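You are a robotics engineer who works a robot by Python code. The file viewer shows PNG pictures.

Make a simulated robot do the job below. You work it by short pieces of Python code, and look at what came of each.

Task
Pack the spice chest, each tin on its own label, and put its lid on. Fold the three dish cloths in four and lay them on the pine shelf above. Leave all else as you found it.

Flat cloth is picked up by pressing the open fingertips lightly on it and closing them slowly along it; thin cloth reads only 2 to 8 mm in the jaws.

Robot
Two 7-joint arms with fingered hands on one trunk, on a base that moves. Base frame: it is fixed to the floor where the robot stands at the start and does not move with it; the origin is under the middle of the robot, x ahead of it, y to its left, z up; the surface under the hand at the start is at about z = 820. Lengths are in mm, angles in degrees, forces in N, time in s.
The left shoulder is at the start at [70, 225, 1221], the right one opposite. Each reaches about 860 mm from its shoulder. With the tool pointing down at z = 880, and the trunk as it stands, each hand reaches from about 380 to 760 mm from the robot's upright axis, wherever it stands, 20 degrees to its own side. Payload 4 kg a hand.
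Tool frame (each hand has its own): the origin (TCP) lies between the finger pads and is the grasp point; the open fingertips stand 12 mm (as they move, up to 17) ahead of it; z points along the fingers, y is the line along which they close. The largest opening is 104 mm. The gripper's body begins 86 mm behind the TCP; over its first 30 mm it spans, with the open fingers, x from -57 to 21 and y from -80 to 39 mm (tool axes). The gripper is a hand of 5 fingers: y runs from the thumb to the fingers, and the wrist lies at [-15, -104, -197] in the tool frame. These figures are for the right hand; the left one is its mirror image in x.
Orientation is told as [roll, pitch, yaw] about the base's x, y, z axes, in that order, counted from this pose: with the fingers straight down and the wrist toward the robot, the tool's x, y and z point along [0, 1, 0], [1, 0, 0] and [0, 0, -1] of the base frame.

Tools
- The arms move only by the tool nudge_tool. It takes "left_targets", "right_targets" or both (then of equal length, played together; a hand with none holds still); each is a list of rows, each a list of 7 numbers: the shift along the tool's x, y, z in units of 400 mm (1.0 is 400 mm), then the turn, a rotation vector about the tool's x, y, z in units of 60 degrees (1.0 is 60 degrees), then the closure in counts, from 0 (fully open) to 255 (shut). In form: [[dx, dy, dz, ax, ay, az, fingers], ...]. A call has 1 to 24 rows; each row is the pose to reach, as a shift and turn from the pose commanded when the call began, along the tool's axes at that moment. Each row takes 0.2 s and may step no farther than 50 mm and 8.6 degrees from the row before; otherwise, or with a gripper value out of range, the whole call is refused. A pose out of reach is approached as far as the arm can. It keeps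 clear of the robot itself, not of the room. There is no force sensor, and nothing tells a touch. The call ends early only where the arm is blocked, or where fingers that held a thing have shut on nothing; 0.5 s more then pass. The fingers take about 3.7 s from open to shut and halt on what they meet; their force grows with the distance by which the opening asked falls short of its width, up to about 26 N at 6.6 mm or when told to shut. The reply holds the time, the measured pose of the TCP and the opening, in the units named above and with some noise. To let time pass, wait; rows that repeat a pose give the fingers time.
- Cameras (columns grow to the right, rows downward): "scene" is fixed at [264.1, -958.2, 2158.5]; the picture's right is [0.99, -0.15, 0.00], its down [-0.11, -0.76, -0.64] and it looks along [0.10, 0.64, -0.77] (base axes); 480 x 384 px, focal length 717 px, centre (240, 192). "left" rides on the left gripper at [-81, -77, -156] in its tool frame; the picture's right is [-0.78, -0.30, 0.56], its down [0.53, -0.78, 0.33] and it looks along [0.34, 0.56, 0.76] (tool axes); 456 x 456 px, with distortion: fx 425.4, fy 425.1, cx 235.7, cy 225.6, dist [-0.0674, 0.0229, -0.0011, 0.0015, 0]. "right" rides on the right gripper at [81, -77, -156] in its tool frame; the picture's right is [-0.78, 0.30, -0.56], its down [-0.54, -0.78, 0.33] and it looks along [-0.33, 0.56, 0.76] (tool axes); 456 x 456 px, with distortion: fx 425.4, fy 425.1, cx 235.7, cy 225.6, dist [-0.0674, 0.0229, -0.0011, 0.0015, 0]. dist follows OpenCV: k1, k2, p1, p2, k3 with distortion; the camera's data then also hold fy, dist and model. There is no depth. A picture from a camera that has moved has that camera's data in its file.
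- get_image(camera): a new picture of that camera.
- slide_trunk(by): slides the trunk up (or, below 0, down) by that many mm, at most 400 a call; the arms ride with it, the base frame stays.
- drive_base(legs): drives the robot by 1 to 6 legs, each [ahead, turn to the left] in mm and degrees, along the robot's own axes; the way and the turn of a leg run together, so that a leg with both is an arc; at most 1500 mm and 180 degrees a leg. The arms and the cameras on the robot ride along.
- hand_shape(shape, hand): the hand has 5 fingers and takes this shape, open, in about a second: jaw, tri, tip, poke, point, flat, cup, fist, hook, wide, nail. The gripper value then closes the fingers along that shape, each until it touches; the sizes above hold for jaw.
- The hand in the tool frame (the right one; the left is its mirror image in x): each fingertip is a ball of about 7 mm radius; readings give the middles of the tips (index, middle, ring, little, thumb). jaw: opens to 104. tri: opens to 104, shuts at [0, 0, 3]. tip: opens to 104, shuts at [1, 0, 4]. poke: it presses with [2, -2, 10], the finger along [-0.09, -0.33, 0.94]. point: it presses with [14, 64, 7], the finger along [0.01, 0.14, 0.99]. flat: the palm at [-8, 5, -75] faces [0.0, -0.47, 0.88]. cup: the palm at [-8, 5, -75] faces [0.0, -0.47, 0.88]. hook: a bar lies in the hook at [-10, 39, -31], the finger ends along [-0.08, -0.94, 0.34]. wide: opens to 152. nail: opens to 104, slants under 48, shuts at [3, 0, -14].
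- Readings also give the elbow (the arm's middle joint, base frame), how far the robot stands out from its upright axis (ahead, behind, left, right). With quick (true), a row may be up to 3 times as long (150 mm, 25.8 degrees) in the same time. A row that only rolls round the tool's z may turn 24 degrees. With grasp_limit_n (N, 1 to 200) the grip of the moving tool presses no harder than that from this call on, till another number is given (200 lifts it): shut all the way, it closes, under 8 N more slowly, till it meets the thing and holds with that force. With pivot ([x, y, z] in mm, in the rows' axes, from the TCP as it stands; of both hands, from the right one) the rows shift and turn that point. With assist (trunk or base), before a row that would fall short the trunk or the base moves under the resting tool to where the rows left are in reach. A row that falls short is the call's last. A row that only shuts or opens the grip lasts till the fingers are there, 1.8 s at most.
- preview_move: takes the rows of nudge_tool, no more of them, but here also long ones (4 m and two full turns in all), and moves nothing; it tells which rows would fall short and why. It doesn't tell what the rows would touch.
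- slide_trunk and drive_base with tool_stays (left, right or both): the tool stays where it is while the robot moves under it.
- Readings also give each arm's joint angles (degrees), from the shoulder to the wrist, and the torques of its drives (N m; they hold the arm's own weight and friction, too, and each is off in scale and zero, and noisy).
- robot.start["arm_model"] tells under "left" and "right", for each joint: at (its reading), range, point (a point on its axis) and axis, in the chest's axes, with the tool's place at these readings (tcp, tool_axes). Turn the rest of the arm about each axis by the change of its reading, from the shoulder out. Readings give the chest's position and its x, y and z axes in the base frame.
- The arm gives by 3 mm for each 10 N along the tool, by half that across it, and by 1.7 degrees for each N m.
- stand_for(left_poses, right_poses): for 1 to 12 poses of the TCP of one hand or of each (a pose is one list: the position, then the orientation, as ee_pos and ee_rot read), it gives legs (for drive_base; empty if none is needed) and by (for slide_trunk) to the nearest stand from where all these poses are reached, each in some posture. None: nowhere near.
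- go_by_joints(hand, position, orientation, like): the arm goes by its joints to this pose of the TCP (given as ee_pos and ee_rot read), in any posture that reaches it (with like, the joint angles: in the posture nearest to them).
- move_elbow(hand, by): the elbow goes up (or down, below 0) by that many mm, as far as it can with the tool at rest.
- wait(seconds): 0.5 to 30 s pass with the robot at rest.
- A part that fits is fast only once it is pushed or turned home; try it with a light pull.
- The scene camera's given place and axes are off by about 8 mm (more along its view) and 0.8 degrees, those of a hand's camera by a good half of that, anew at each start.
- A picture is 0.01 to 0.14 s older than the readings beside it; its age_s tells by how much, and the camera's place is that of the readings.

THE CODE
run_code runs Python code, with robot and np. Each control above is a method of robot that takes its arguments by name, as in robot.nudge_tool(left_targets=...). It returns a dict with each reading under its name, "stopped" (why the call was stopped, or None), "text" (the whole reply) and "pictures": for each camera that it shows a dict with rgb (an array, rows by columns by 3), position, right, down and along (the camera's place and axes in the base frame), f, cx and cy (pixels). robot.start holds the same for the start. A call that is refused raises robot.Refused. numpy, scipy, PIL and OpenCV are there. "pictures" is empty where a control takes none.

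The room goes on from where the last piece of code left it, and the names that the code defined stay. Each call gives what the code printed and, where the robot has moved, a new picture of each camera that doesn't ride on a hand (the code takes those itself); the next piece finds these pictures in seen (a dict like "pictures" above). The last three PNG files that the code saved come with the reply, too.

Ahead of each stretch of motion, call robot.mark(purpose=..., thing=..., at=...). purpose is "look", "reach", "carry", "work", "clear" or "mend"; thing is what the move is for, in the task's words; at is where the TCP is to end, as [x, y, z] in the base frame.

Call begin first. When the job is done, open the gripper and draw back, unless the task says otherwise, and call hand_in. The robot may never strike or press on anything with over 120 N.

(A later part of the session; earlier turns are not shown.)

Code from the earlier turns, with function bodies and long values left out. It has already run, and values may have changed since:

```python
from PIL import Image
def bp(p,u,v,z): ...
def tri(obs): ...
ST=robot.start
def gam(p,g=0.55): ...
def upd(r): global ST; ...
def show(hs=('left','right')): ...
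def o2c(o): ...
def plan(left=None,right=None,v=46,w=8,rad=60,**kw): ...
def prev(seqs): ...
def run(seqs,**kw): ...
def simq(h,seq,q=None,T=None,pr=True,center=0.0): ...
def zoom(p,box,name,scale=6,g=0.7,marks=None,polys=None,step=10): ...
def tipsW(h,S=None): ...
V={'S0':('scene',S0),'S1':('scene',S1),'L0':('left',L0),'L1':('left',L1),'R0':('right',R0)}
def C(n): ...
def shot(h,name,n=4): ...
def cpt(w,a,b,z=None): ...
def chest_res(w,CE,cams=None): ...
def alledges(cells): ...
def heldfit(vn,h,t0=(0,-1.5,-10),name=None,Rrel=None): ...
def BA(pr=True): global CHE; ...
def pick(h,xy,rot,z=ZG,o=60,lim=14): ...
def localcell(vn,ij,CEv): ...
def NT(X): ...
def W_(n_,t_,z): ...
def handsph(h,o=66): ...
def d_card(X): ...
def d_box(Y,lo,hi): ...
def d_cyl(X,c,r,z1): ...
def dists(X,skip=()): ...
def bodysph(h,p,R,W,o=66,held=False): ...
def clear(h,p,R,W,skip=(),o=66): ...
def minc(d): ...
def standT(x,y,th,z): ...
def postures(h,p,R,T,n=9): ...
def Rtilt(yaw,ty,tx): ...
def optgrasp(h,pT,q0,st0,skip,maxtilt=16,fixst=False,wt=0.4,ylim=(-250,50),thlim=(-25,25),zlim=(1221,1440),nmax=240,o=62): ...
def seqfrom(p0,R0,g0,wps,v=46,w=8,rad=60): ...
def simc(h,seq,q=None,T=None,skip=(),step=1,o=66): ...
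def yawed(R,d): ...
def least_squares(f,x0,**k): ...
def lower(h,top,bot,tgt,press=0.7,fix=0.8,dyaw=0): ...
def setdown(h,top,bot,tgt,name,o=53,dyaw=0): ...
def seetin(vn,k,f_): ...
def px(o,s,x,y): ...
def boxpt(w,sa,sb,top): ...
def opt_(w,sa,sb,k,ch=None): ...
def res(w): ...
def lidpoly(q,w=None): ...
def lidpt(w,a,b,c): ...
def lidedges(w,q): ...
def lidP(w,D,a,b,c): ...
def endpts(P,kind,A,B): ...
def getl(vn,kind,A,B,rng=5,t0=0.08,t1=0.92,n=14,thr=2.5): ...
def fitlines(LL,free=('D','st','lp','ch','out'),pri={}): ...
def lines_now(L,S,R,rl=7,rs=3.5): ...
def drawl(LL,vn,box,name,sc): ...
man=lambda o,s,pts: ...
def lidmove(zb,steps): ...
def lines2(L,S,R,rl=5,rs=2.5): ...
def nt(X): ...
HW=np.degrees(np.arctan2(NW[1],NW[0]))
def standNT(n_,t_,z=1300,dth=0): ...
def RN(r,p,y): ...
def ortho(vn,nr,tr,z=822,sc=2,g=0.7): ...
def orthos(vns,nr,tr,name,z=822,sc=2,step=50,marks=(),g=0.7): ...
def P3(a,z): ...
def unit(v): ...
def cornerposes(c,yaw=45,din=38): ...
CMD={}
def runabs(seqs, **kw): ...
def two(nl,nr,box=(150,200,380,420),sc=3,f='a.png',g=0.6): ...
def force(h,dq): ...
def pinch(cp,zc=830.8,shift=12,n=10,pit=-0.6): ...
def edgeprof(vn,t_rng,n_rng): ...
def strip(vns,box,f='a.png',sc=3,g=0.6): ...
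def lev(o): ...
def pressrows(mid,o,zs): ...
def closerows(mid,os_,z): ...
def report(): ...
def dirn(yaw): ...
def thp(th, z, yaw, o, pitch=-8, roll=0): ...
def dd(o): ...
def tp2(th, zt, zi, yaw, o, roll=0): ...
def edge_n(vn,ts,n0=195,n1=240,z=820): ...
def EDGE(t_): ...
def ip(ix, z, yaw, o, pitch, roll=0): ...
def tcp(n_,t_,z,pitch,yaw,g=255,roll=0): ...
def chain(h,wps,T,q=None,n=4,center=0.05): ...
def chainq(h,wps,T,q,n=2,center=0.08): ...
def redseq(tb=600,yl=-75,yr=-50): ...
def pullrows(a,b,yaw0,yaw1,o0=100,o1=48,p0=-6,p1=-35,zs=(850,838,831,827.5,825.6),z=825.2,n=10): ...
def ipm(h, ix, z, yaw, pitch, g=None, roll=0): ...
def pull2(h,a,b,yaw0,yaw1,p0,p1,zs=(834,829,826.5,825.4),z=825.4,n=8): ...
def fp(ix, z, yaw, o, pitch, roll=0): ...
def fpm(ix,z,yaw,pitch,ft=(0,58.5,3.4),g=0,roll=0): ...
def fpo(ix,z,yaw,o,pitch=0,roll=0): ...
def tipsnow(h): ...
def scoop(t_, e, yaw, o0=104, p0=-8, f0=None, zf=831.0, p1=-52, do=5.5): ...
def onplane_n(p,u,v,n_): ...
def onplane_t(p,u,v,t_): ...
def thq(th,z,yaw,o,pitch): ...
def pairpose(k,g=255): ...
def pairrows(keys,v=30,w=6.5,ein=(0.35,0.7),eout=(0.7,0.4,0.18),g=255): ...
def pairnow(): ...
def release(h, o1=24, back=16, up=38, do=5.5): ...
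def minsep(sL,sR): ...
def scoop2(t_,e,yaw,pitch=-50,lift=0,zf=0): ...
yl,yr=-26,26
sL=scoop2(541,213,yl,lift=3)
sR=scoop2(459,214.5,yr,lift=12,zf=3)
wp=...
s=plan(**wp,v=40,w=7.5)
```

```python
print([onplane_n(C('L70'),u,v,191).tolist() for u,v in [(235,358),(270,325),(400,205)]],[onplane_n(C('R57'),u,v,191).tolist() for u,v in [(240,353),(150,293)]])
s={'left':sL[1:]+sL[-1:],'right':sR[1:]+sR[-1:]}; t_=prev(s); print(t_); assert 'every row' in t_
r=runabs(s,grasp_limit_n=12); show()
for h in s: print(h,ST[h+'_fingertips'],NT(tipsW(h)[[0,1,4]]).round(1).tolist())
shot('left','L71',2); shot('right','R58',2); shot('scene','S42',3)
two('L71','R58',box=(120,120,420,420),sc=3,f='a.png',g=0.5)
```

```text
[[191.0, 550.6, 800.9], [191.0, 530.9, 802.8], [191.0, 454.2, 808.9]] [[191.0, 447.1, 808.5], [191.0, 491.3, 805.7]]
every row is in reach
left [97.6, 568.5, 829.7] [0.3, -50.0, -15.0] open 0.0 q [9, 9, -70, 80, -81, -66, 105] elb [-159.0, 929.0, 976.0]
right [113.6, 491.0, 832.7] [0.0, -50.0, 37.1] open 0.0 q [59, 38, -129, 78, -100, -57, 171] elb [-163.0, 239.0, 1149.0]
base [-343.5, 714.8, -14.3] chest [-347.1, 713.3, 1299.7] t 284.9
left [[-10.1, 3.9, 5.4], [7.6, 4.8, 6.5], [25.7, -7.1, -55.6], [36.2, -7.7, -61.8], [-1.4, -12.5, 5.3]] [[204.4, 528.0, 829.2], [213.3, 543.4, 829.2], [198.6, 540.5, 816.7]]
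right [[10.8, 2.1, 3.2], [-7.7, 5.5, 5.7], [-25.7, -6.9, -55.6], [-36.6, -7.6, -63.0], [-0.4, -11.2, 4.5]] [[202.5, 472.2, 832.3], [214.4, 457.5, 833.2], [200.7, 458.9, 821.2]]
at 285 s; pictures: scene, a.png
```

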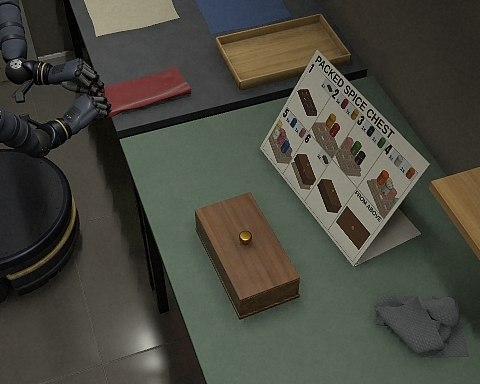

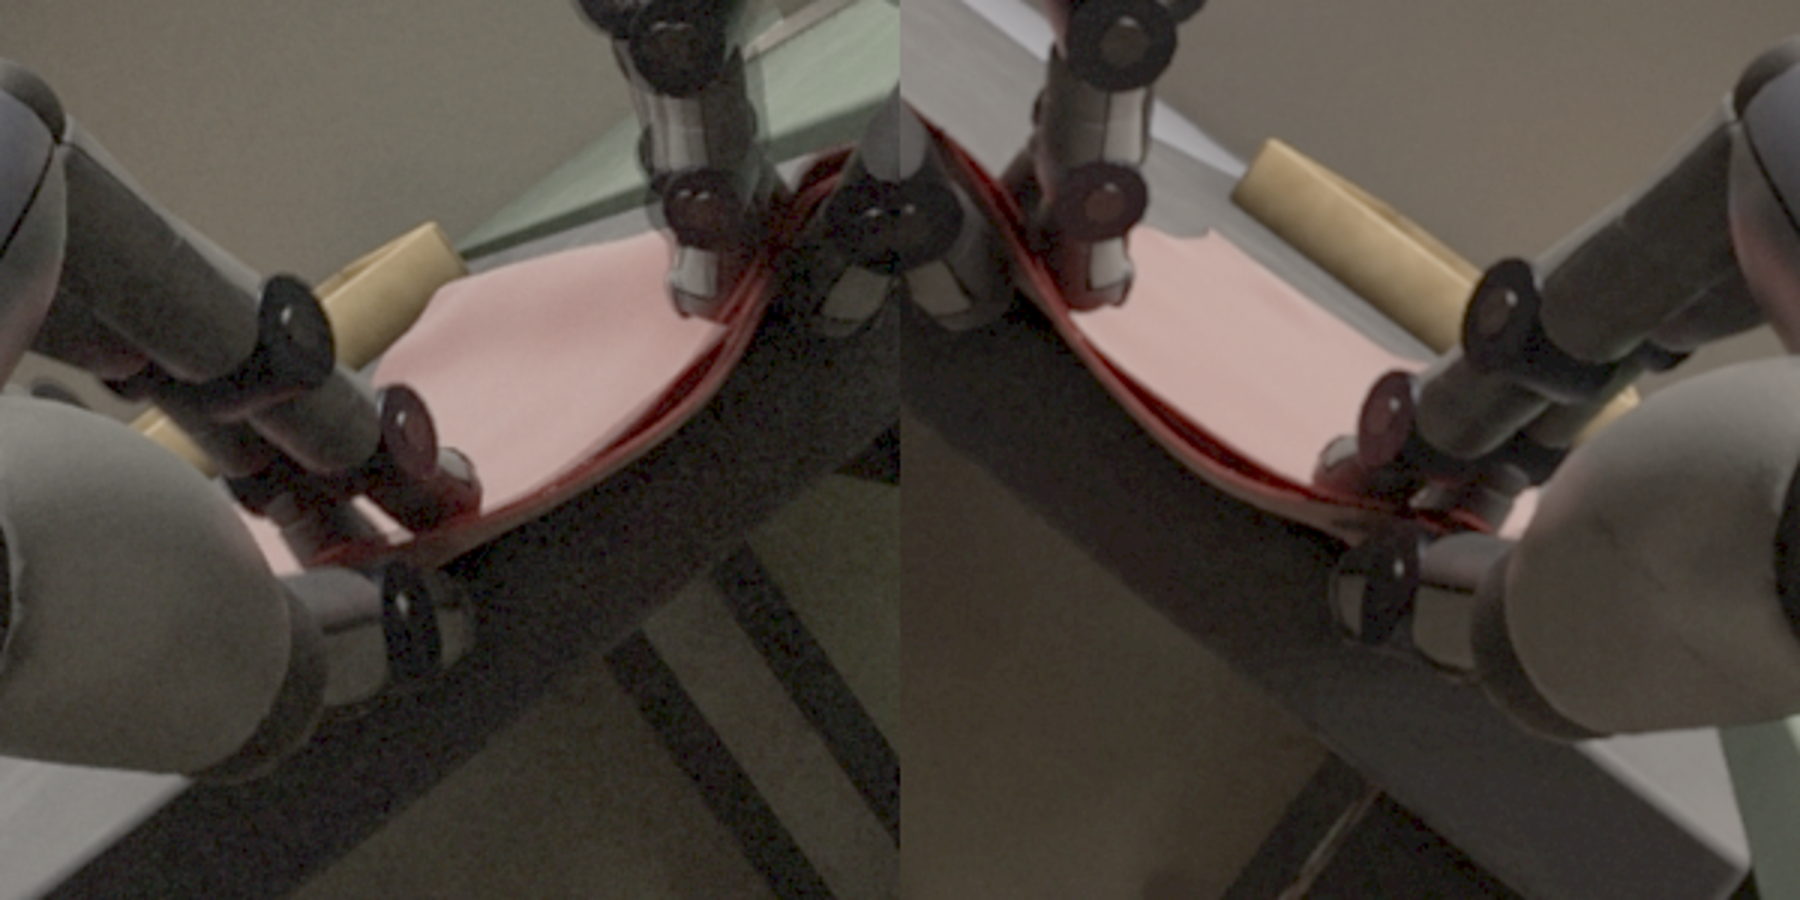

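```python
def shelfseq(ct,hd=41,n0=716,pit=(-45,-42,-25),y=(-26,26)):
    K=[('carry',(600,ct,1432,0,hd,pit[0],*y)),('touch',(n0+6,ct,1414,0,hd,pit[0],*y)),('out',(n0+155,ct,1268,0,hd,pit[1],*y)),('back',(n0+14,ct,1188,0,hd,pit[2],*y))]
    return [[(nm,pairpose(k)[h]) for nm,k in K] for h in ('left','right')]
qL,qR=[np.array(ST[h+'_joint angles']) for h in ('left','right')]
q0=np.array([40,40,-80,100,0,-60,80.])
for ct,t0_,dth in [(-667,-440,-17),(-518,-440,-6),(-370,-370,0)]:
  for z0 in (1300,1400):
    for n0 in (90,130):
        L,R=shelfseq(ct); T=standNT(n0,t0_,z0,dth); print(ct,z0,n0,chainq('left',L,T,q0),chainq('right',R,T,q0))
L,R=shelfseq(-667); T=standNT(130,-440,1300,-17); chain('left',L,T,q0,center=0.08); chain('right',R,T,q0,center=0.08)
```

```text
-667 1300 90 (15, 'carry') (20, 'out')
-667 1300 130 (8, 'carry') (33, 'carry')
-667 1400 90 (15, 'carry') (20, 'out')
-667 1400 130 (7, 'carry') (24, 'carry')
-518 1300 90 (25, 'carry') (26, 'carry')
-518 1300 130 (19, 'carry') (20, 'carry')
-518 1400 90 (16, 'carry') (17, 'carry')
-518 1400 130 (10, 'carry') (9, 'carry')
-370 1300 90 (24, 'carry') (24, 'carry')
-370 1300 130 (18, 'carry') (18, 'carry')
-370 1400 90 (14, 'carry') (14, 'carry')
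-370 1400 130 (7, 'carry') (7, 'carry')
l carry    [ 598. -625. 1436.] q [109, 15, -67, 116, 35, -101, 76] marg 13 elb [ 573. -267. 1412.] wr [ 413. -518. 1502.]  0 0
l touch    [ 720. -625. 1418.] q [109, 24, -79, 104, 33, -78, 74] marg 37 elb [ 575. -220. 1404.] wr [ 535. -518. 1484.]  0 0
l out      [ 870. -625. 1272.] q [86, 23, -76, 82, 18, -54, 66] marg 45 elb [ 593. -231. 1286.] wr [ 688. -520. 1349.]  0 0
l back     [ 730. -626. 1192.] q [83, 23, -77, 104, 28, -79, 70] marg 36 elb [ 591. -230. 1265.] wr [ 576. -534. 1327.]  0 0
r carry    [ 598. -709. 1436.] q [95, 59, -55, 116, 82, -46, 25] marg 28 elb [ 225. -991. 1327.] wr [ 413. -816. 1501.]  0 0
r touch    [ 720. -709. 1418.] q [90, 42, -56, 94, 78, -43, 12] marg 49 elb [ 314. -950. 1311.] wr [ 535. -816. 1483.]  0 0
r out      [ 870. -709. 1272.] q [78, 21, -53, 59, 85, -34, -22] marg 43 elb [ 398. -862. 1246.] wr [ 688. -814. 1349.]  0 0
r back     [ 730. -708. 1192.] q [71, 39, -58, 95, 69, -49, 7] marg 49 elb [ 317. -938. 1224.] wr [ 576. -800. 1327.]  0 0
at 285 s; pictures: none, as the robot has not moved
```

```python
def basent():
    x,y,th=ST['robot x, y, heading']; a=nt(np.array([x,y,0.])); return a[0],a[1],th-HW
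def carrykey(hd,ahead=560,z=1432,pit=-45,y=(-26,26),dphi=0):
    bn,bt,th=basent(); return [bn+ahead*np.cos(np.radians(th)),bt+ahead*np.sin(np.radians(th)),z,th+dphi,hd,pit,th+dphi+y[0],th+dphi+y[1]]
k0=pairnow(); print(np.round(k0,1),basent()); CMD.clear()
kc=carrykey(41,dphi=10)
keys=[k0,(225,501,885,0,40,-48,-26,25),(285,510,1050,-5,41,-45,-31,20),kc]
s=pairrows(keys,v=42); print(len(s['left']),prev(s),minsep(s['left'],s['right'])[::3])
```

```text
[ 2.052e+02  5.005e+02  8.275e+02  8.000e-01  3.870e+01 -5.000e+01
 -2.580e+01  2.630e+01] (np.float64(-202.96829553402011), np.float64(766.6388726173585), np.float64(-25.137910446201165))
18 every row is in reach [26, 22, 23, 24, 25, 26]
at 285 s; pictures: scene
```

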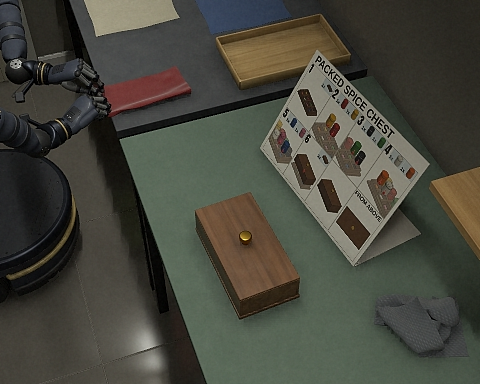

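```python
robot.mark(purpose='carry',thing='red dish cloth',at=[round(float(x)) for x in s['right'][-1][0]])
r=runabs(s); show(); print(np.round(pairnow(),1),ST['stands out'])
for h in s: print(h,ST[h+'_fingertips'][:2],ST[h+'_fingertips'][4])
shot('left','L72',1); shot('right','R59',1)
im=np.hstack([gam(V['L72'][1],0.7)['rgb'],gam(V['R59'][1],0.7)['rgb']]); Image.fromarray(im).resize((im.shape[1]*2,im.shape[0]*2),Image.BICUBIC).save('a.png')
```

```text
left [200.6, 618.2, 1434.0] [0.1, -45.1, -30.4] open 0.0 q [77, 14, -32, 118, 22, -97, 37] elb [102.0, 901.0, 1246.0]
right [195.3, 538.0, 1434.7] [0.3, -44.7, 21.9] open 0.0 q [156, 34, -135, 111, 34, -14, 107] elb [-254.0, 278.0, 1551.0]
base [-343.5, 714.8, -14.3] chest [-346.8, 713.0, 1300.5] t 289.4
[ 304.6  530.2 1430.5  -14.6   39.4  -44.9  -41.2   11.1] [600.0, 270.0, 360.0, 480.0]
left [[-9.8, 4.1, 5.6], [10.3, 2.8, 4.0]] [-1.9, -8.5, 3.9]
right [[10.4, 4.3, 5.3], [-7.7, 5.5, 5.7]] [-0.3, -7.9, 3.7]
at 290 s; pictures: scene, a.png
```

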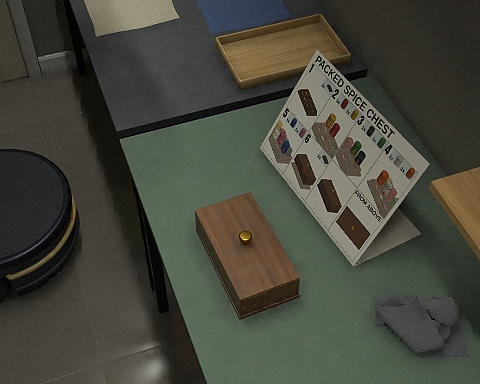

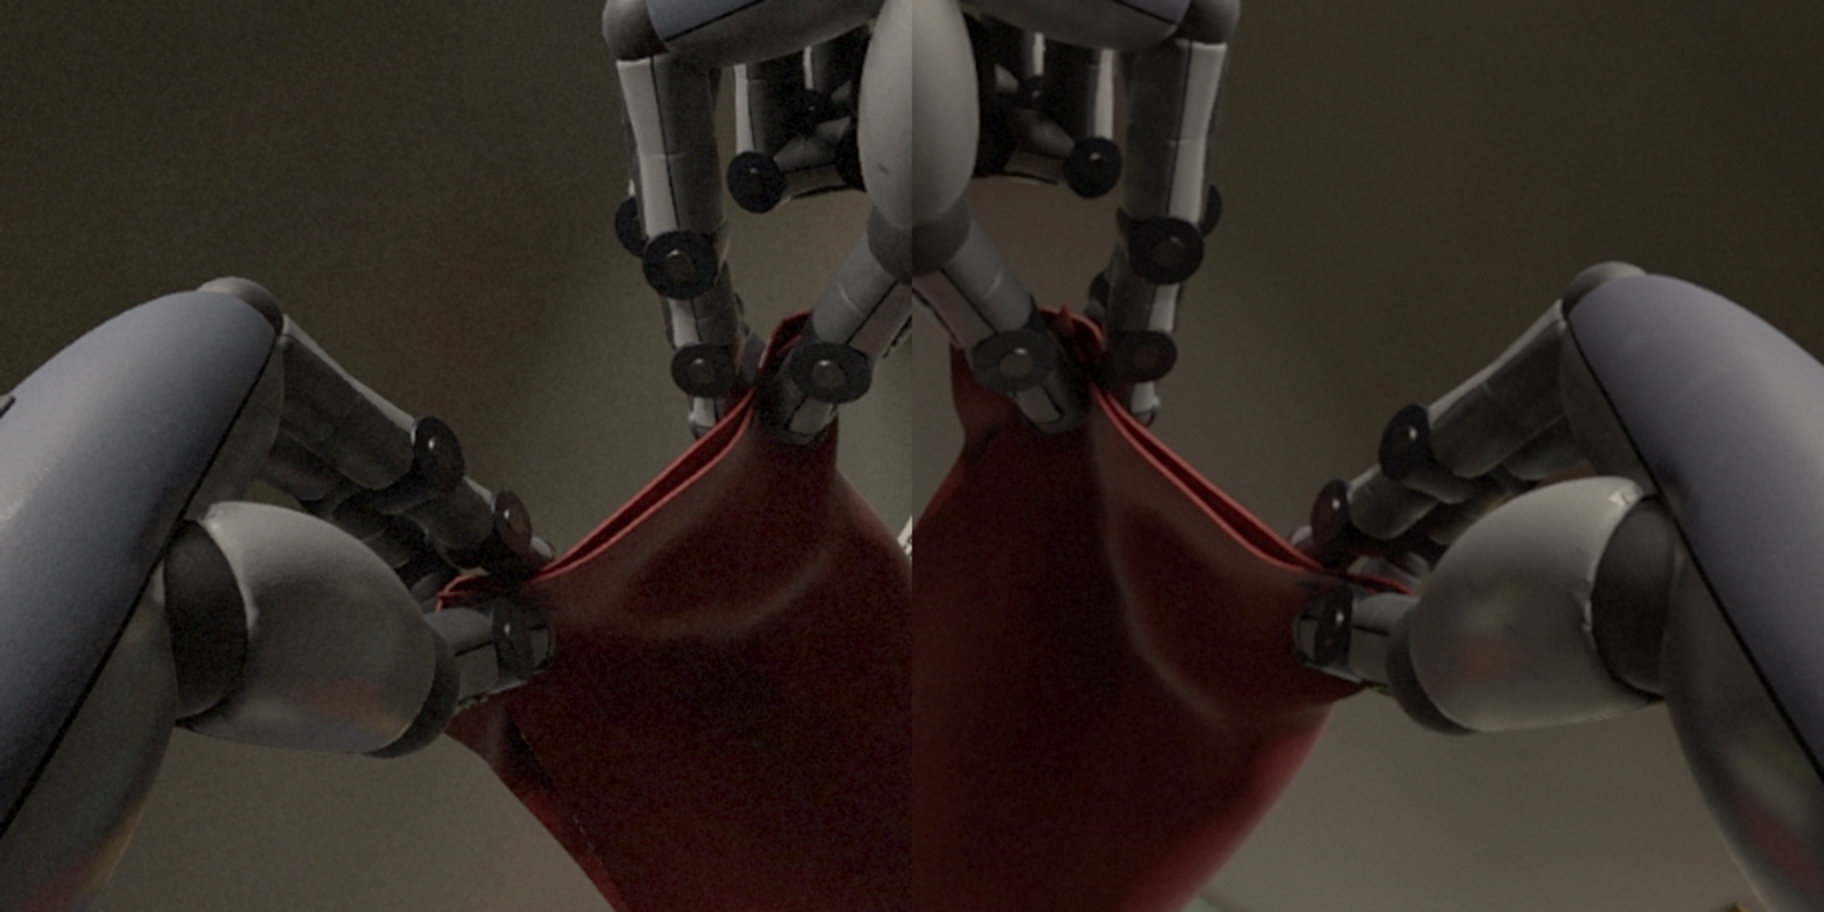

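```python
def simlegs(legs,start=None,n=20):
    a,b,th=start or basent(); out=[(a,b,th)]
    for L,d in legs:
        for i in range(n):
            m=np.radians(th+d/n/2); a+=L/n*np.cos(m); b+=L/n*np.sin(m); th+=d/n; out.append((a,b,th))
    return np.array(out)
LEGS=[(230,260,398,428),(230,260,311,345),(230,260,-748,-712),(230,260,1630,1660)]
def legclear(path):
    return [round(min(np.hypot(max(a-x,0,x-b),max(c-y,0,y-d)) for x,y,_ in path)-270) for a,b,c,d in LEGS]
from scipy.optimize import fsolve
def toshelf(n1,t1,th1,a1=140):
    th0=basent()[2]; mk=lambda x:[[a1,-90-th0],[x[0],0],[x[1],th1+90]]
    x=fsolve(lambda x:simlegs(mk(x))[-1,:2]-[n1,t1],[700,400]); return [[round(float(a),1),round(float(b),1)] for a,b in mk(x)]
legs=toshelf(95,-435,-17); path=simlegs(legs); print(legs,path[-1],legclear(path))
robot.mark(purpose='carry',thing='red dish cloth',at=[round(float(x)) for x in W_(630,-640,1434)])
r=upd(robot.drive_base(legs=legs)); CMD.clear(); show(); print(basent(),np.round(pairnow(),1))
shot('left','L73',1); shot('right','R60',1)
im=np.hstack([gam(V['L73'][1],0.7)['rgb'],gam(V['R60'][1],0.7)['rgb']]); Image.fromarray(im).resize((im.shape[1]*2,im.shape[0]*2),Image.BICUBIC).save('a.png')
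```

```text
[[140.0, -64.9], [783.1, 0.0], [408.3, 73.0]] [  94.220726   -435.11107753  -17.03791045] [92, 92, 38, 696]
left [728.1, -425.8, 1434.4] [0.0, -45.1, -22.1] open 0.0 q [77, 14, -32, 118, 23, -97, 36] elb [589.0, -161.0, 1246.0]
right [735.9, -506.0, 1434.9] [0.1, -45.0, 30.4] open 0.0 q [156, 34, -135, 111, 34, -14, 107] elb [331.0, -832.0, 1549.0]
base [173.1, -417.2, -5.8] chest [173.2, -414.4, 1300.5] t 301.0
(np.float64(91.56580118479974), np.float64(-442.3066289955258), np.float64(-16.637910446201165)) [ 632.9 -595.4 1430.8   -5.3   39.5  -45.   -32.9   19.6]
at 302 s; pictures: scene, a.png
```

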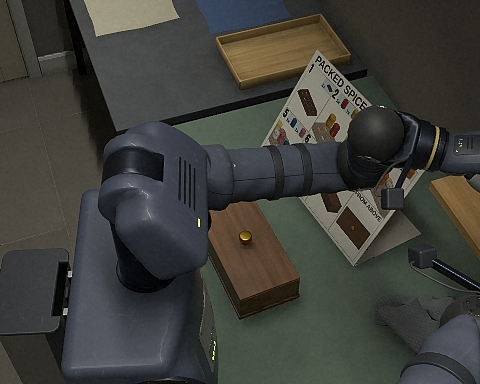

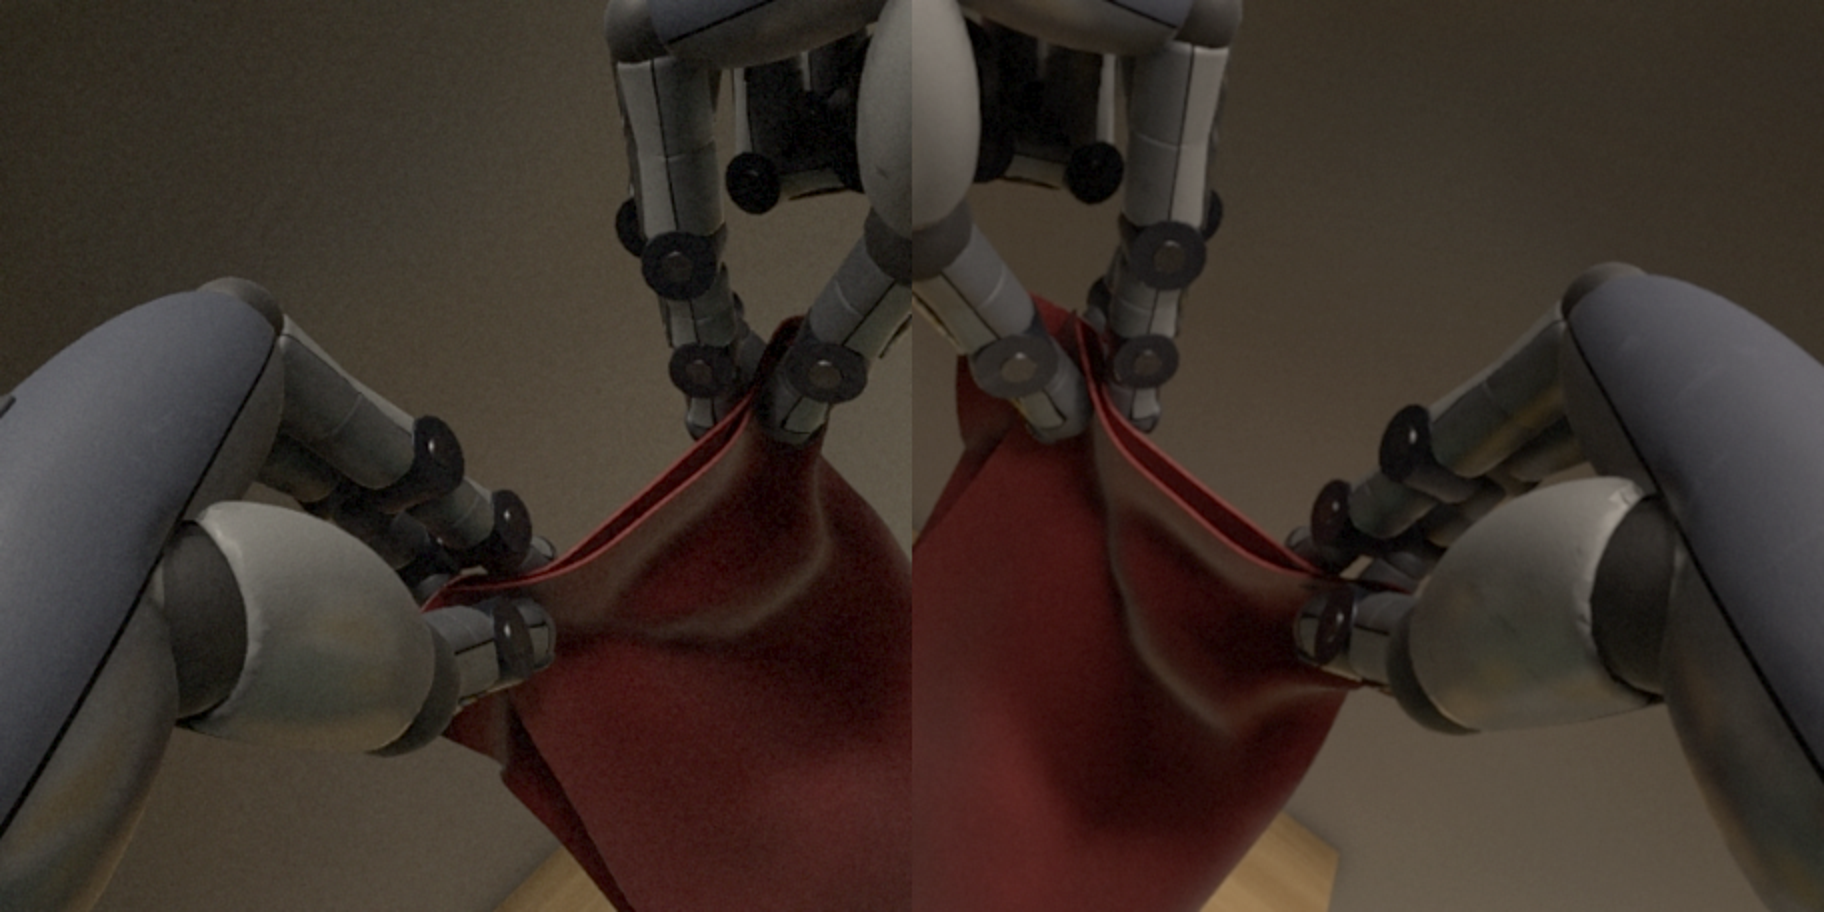

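```python
p=C('R60'); print(NT(bp(p,213,426,1170)).round(1),NT(bp(p,210,452,1170)).round(1),NT(bp(p,186,408,1170)).round(1),NT(bp(C('L73'),250,454,1170)).round(1),NT(bp(C('L73'),278,427,1170)).round(1))
print(onplane_n(p,213,426,972))
for h in ('left','right'): print(h,ST[h+'_fingertips'][:2],ST[h+'_fingertips'][4])
zoom(V['R60'][1],(130,380,260,456),'a.png',scale=9,g=0.6,step=10)
```

```text
[[ 982.5 -766.  1170. ]] [[ 929.3 -770.  1170. ]] [[ 978.4 -720.3 1170. ]] [[ 980.4 -478.  1170. ]] [[ 980.3 -527.7 1170. ]]
[ 972.  -763.1 1176.2]
left [[-9.8, 4.1, 5.6], [10.4, 1.9, 3.9]] [-1.9, -8.5, 3.9]
right [[9.9, 5.2, 4.5], [-7.6, 5.1, 5.6]] [1.7, -8.2, 4.1]
at 302 s; pictures: a.png
```

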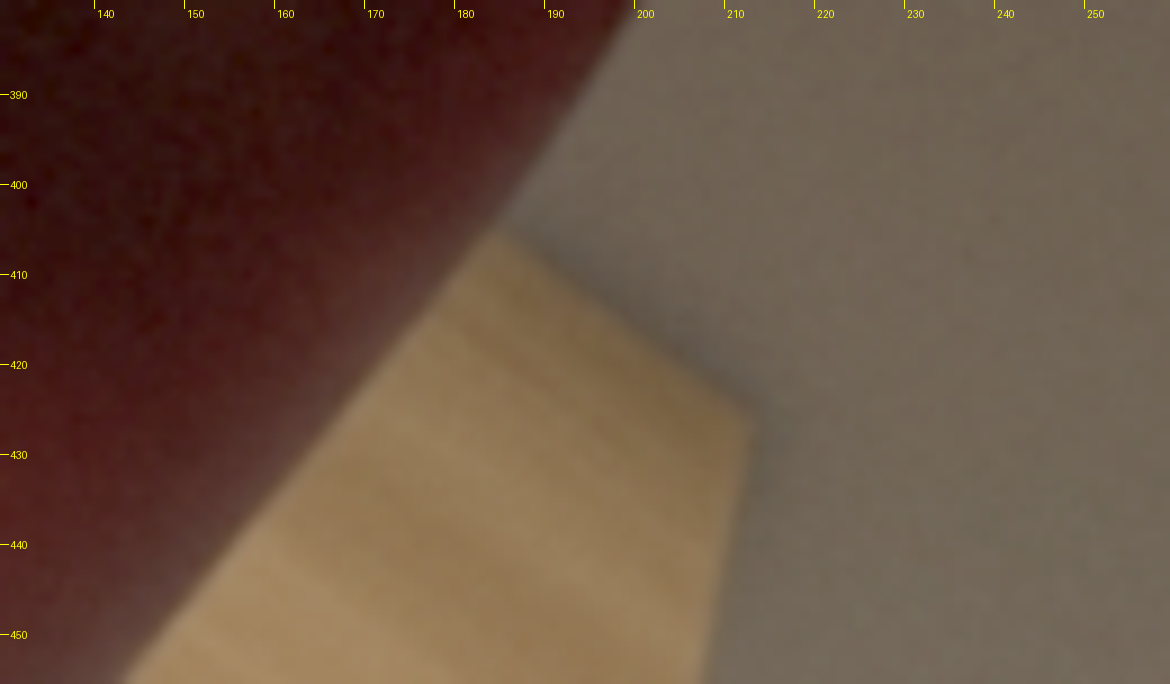

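```python
def runlong(s,**kw):
    N=len(s['left']); nch=int(np.ceil(N/24)); sz=int(np.ceil(N/nch))
    for i in range(0,N,sz):
        r=runabs({h:x[i:i+sz] for h,x in s.items()},**kw)
        if r['stopped']: break
    return r
k0=pairnow(); ct=-688; hd=39.5; Y=(-26,26)
keys1=[k0,(690,ct+22,1433,-1,hd,-45,-27,25),(731,ct,1412,0,hd,-45,*Y),(810,ct,1334,0,hd,-42,*Y),(888,ct,1258,0,hd,-38,*Y)]
keys2=[keys1[-1],(840,ct,1254,0,hd,-34,*Y),(788,ct,1230,0,hd,-29,*Y),(752,ct,1203,0,hd,-25,*Y)]
s1=pairrows(keys1,v=26,eout=(0.6,0.3)); s2=pairrows(keys2,v=22)
s={h:s1[h]+s2[h] for h in s1}; t_=prev(s); print(len(s1['left']),len(s2['left']),t_,minsep(s['left'],s['right'])[::4]); assert 'every row' in t_
robot.mark(purpose='work',thing='red dish cloth',at=[round(float(x)) for x in s['right'][-1][0]])
r=runabs(s1)
if not r['stopped']:
    shot('left','L74',1); shot('right','R61',1); r=runabs(s2)
show(); print(np.round(pairnow(),1))
shot('left','L75',1); shot('right','R62',1)
def pairimg(a,b,f):
    im=np.hstack([gam(V[a][1],0.7)['rgb'],gam(V[b][1],0.7)['rgb']]); Image.fromarray(im).resize((im.shape[1]*2,im.shape[0]*2),Image.BICUBIC).save(f)
pairimg('L74','R61','a.png'); pairimg('L75','R62','b.png')
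orthos(['L75','R62'],(670,920),(-790,-570),'c.png',z=1174,sc=3,step=20)
```

```text
17 10 every row is in reach [25, 23, 22, 19, 16, 9, -2]
left [859.3, -496.3, 1207.6] [-0.2, -25.2, -15.2] open 0.0 q [71, 12, -56, 88, 19, -77, 48] elb [580.0, -178.0, 1205.0]
right [875.3, -571.9, 1207.6] [0.0, -25.3, 36.7] open 0.0 q [122, 26, -139, 78, 5, 11, 118] elb [471.0, -804.0, 1446.0]
base [173.1, -417.2, -5.8] chest [173.0, -414.4, 1301.0] t 309.0
[ 7.5170e+02 -6.8770e+02  1.2033e+03  1.1000e+00  3.8500e+01 -2.5200e+01
 -2.6000e+01  2.5900e+01]
at 309 s; pictures: scene, a.png, b.png, c.png
```

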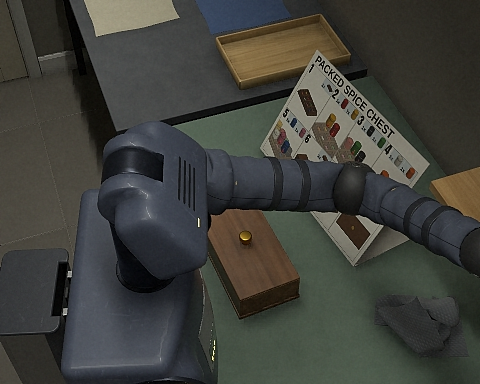

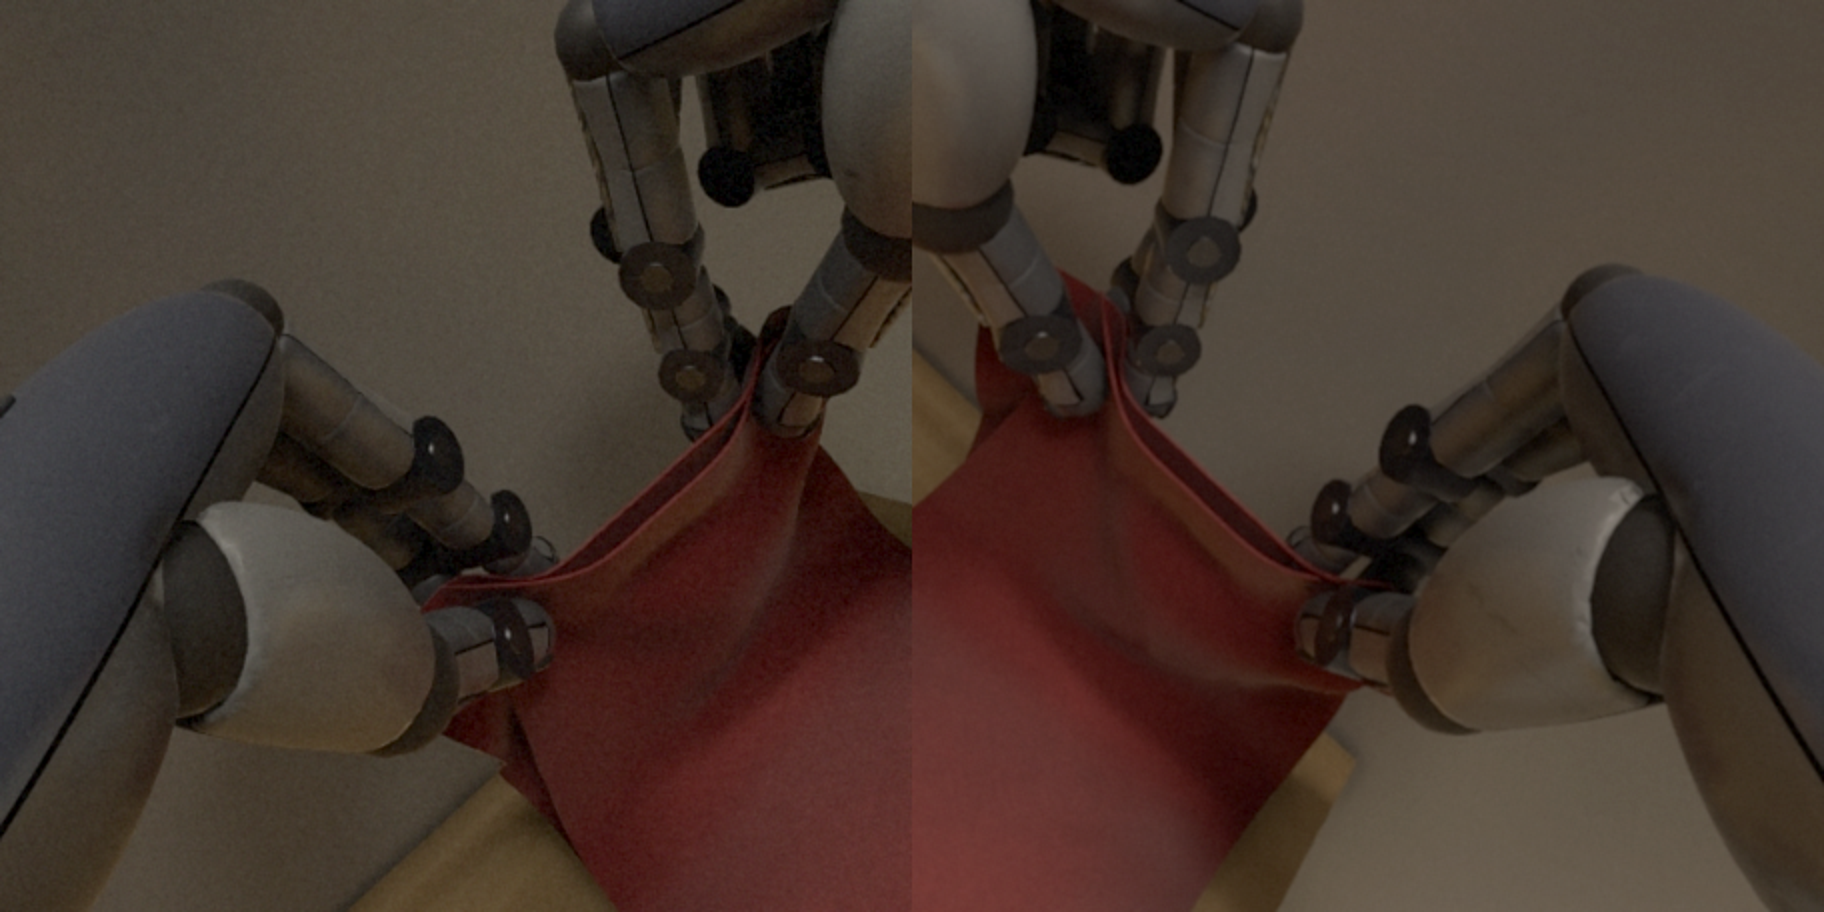

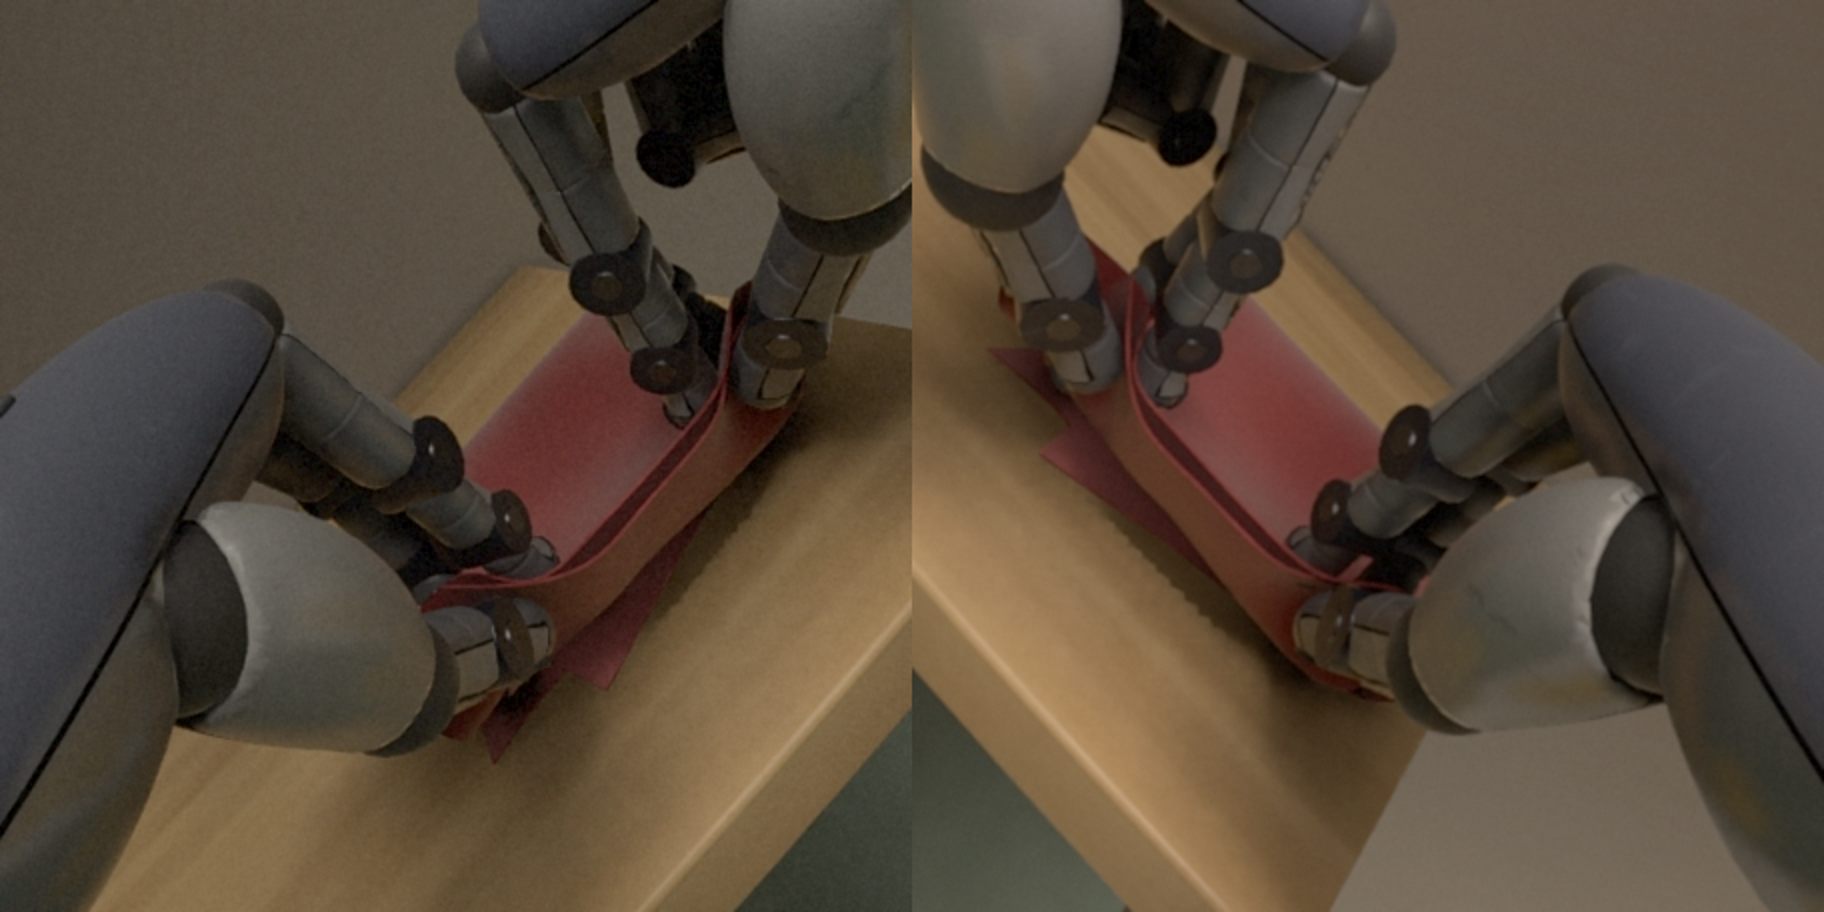

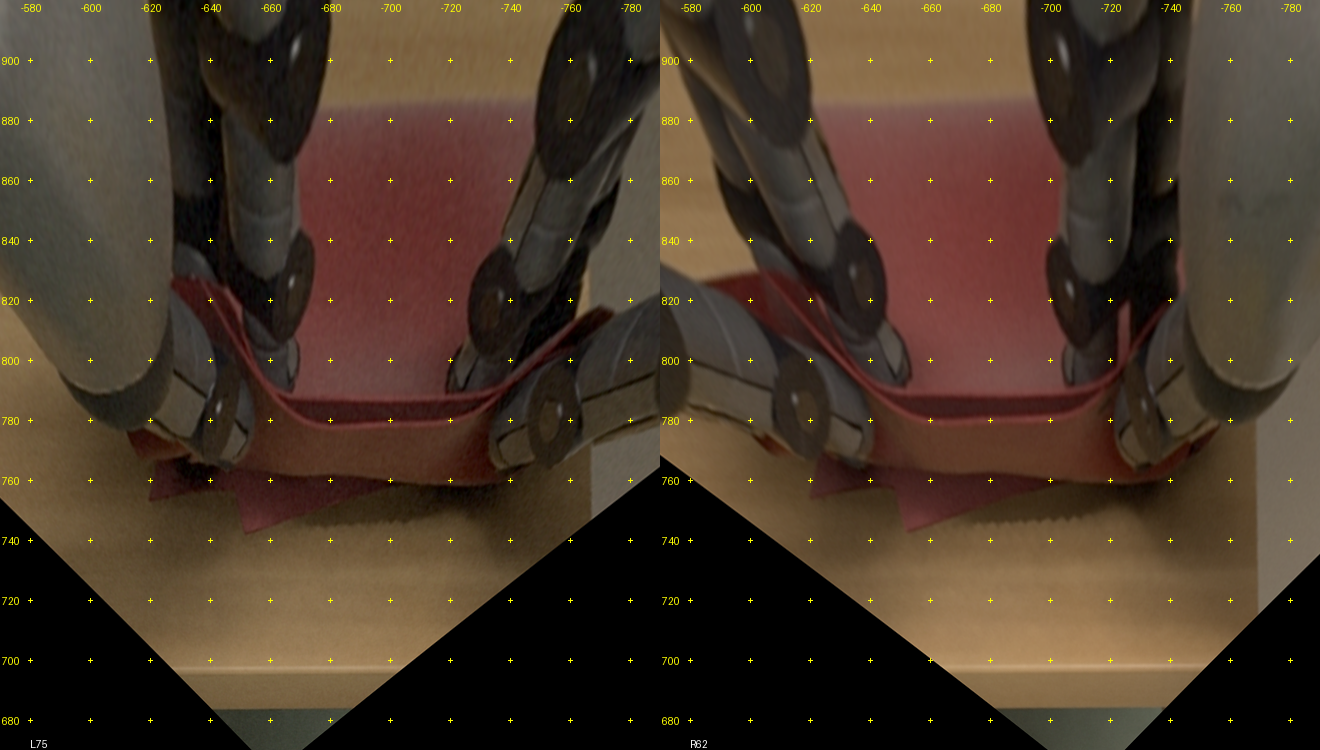

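```python
X,e=tri([(C('L75'),608/2,688/2),(C('R62'),(1042-912)/2,457/2)]); print(NT(X).round(1),np.round(e,1))
X,e=tri([(C('L75'),495/2,763/2),(C('R62'),(989-912)/2,350/2)]); print(NT(X).round(1),np.round(e,1))
keys=[(752,ct,1203,0,hd,-25,-26,26),(766,ct,1200,3,hd,-25,-24,29),(771,ct,1190.5,5,hd,-25,-22,31)]
s=pairrows(keys,v=7); print(len(s['left']),prev(s),minsep(s['left'],s['right']))
robot.mark(purpose='work',thing='red dish cloth',at=[round(float(x)) for x in s['right'][-1][0]])
r=runabs(s)
for h in s: print(h,NT(tipsW(h)[[0,1,4]]).round(1).tolist())
s={h:release(h,back=30,up=50) for h in ('left','right')}; print(prev(s),minsep(s['left'],s['right']))
robot.mark(purpose='clear',thing='red dish cloth',at=[round(float(x)) for x in s['right'][-1][0]])
r=runabs(s); show()
shot('left','L76',2); shot('right','R63',2); pairimg('L76','R63','b.png')
orthos(['L76','R63'],(670,920),(-790,-570),'c.png',z=1180,sc=3,step=20)
```

```text
[[ 745.9 -652.  1170.7]] [0.3 0.3]
[[ 755.7 -619.4 1172. ]] [0.5 0.5]
7 every row is in reach [-3, -2, -1, 0, 0, -1, -1]
left [[768.8, -660.9, 1191.7], [773.9, -641.1, 1192.2], [760.5, -649.0, 1187.9]]
right [[773.8, -714.2, 1191.9], [784.4, -729.1, 1191.7], [769.2, -728.5, 1188.1]]
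every row is in reach [2, 4, 6, 8, 10, 22, 33, 37, 37]
left [834.7, -483.7, 1249.6] [-0.1, -25.1, -11.3] open 39.5 q [74, 12, -54, 93, 20, -87, 51] elb [586.0, -179.0, 1223.0]
right [865.9, -596.7, 1249.5] [0.2, -25.0, 41.7] open 38.4 q [124, 30, -136, 74, -1, 23, 120] elb [455.0, -821.0, 1452.0]
base [173.1, -417.2, -5.8] chest [173.1, -414.4, 1300.4] t 313.6
at 314 s; pictures: scene, b.png, c.png
```

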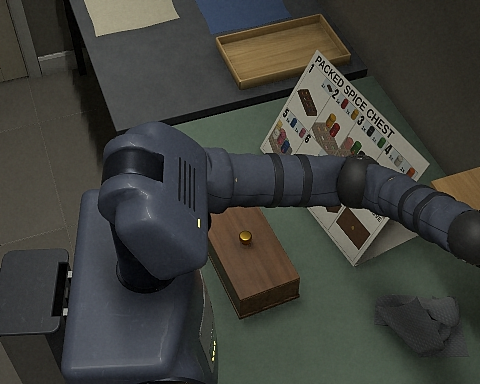

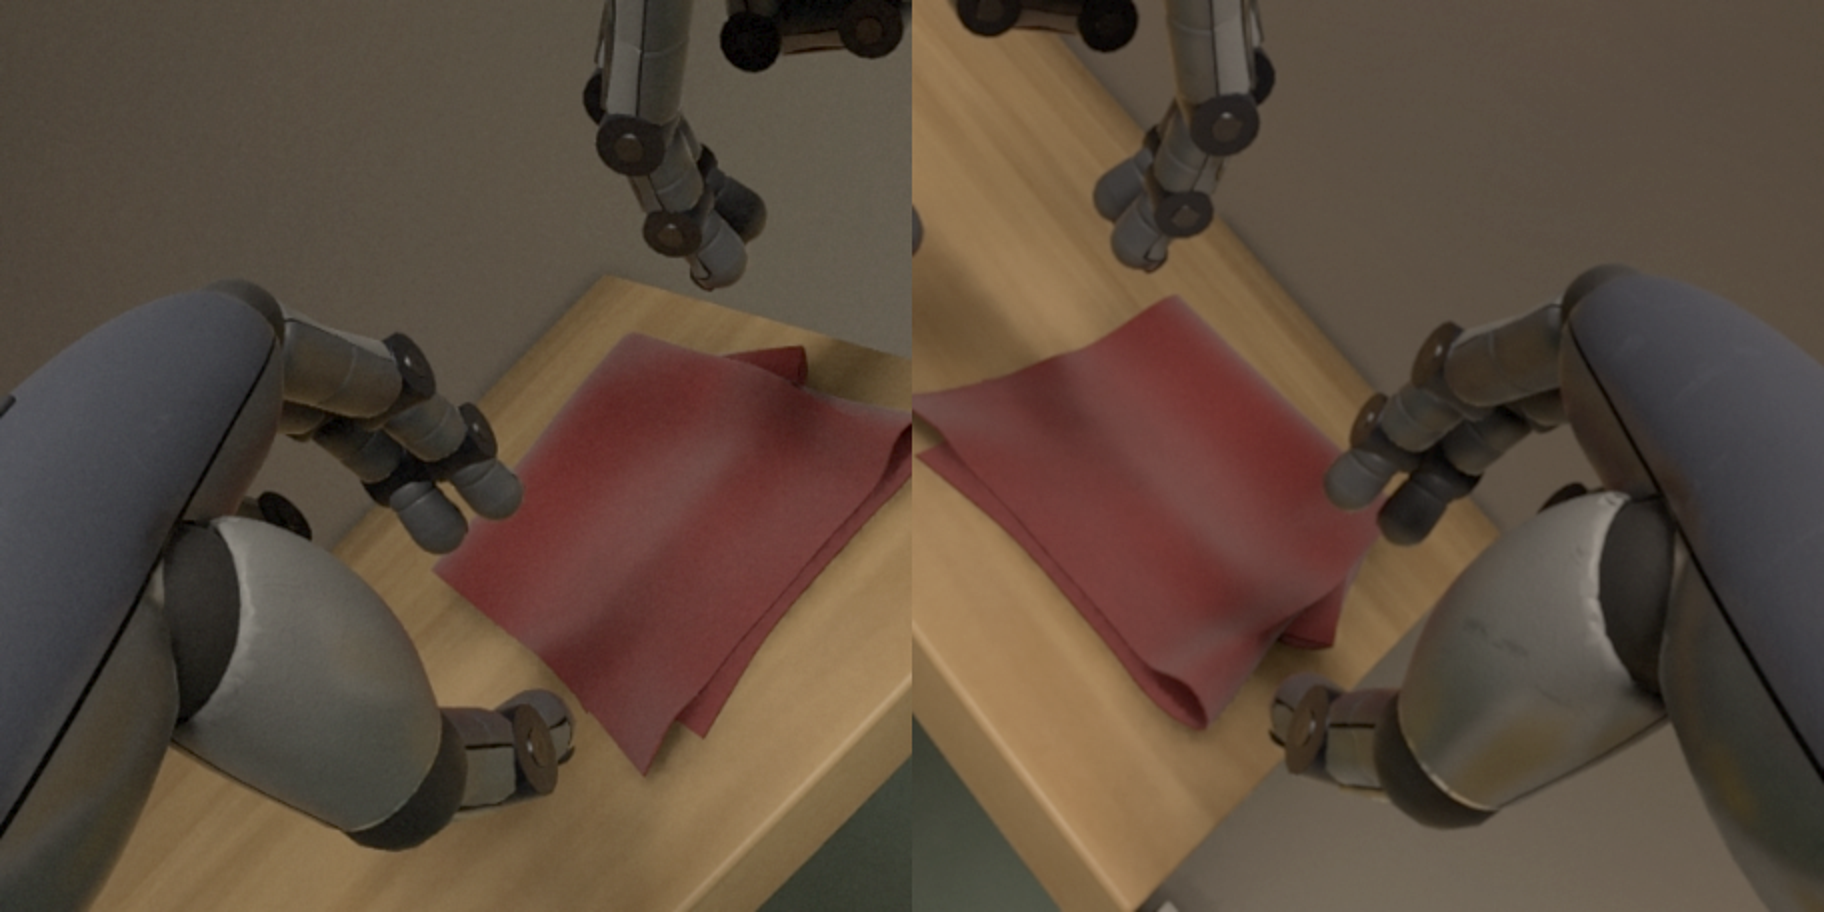

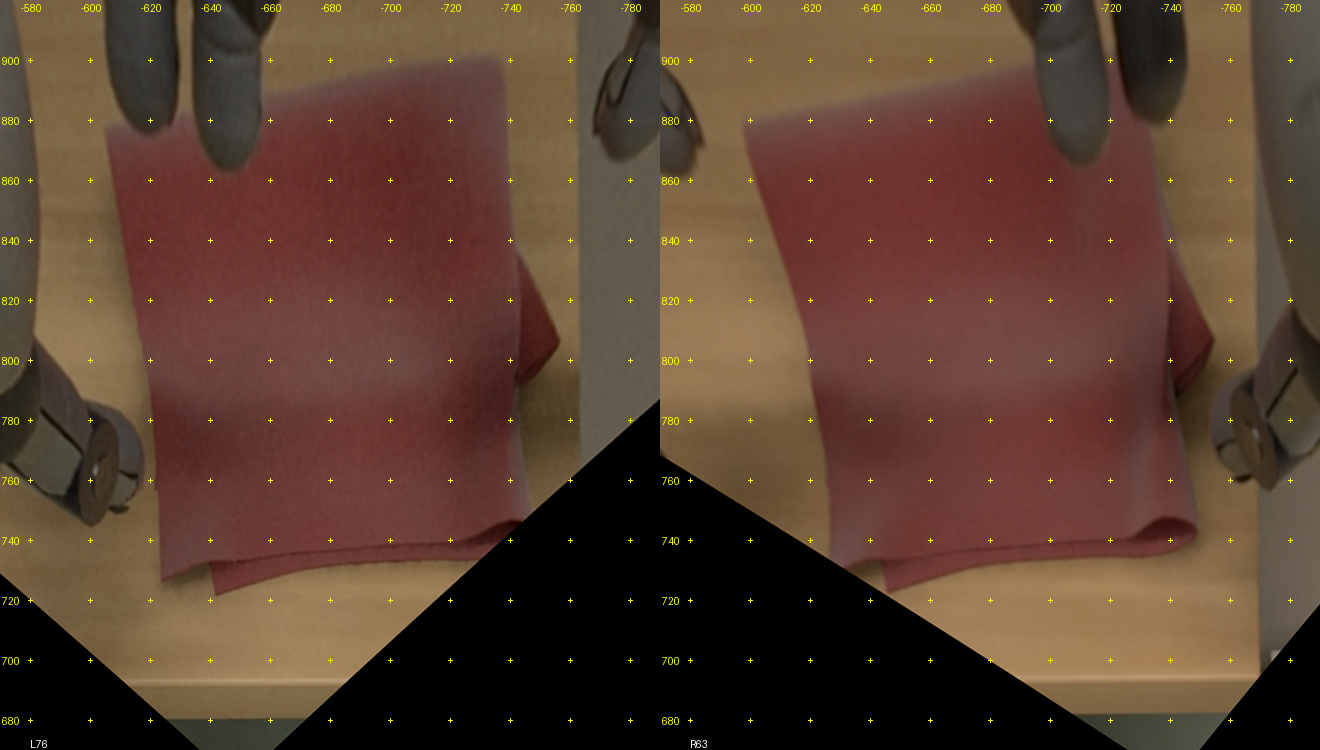

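```python
shot('left','L77',8); shot('right','R64',8)
zoom(V['L77'][1],(340,155,456,265),'a.png',scale=9,g=0.55,step=10)
zoom(V['R64'][1],(100,280,230,380),'b.png',scale=9,g=0.55,step=10)
for nm,a,b in [('low tube top',(403,174),(210,322)),('top corner',(322,387),None),('2nd corner',(352,368),(2,227)),('fold left',(217,285),(131,148))]:
    if b: X,e=tri([(C('L77'),*a),(C('R64'),*b)]); print(nm,NT(X).round(1),np.round(e,1))
```

```text
low tube top [[ 800.5 -754.3 1183.9]] [1.4 1.4]
2nd corner [[ 727.7 -641.8 1173.4]] [0.4 0.4]
fold left [[ 858.1 -608.4 1190.4]] [0.5 0.5]
at 314 s; pictures: a.png, b.png
```

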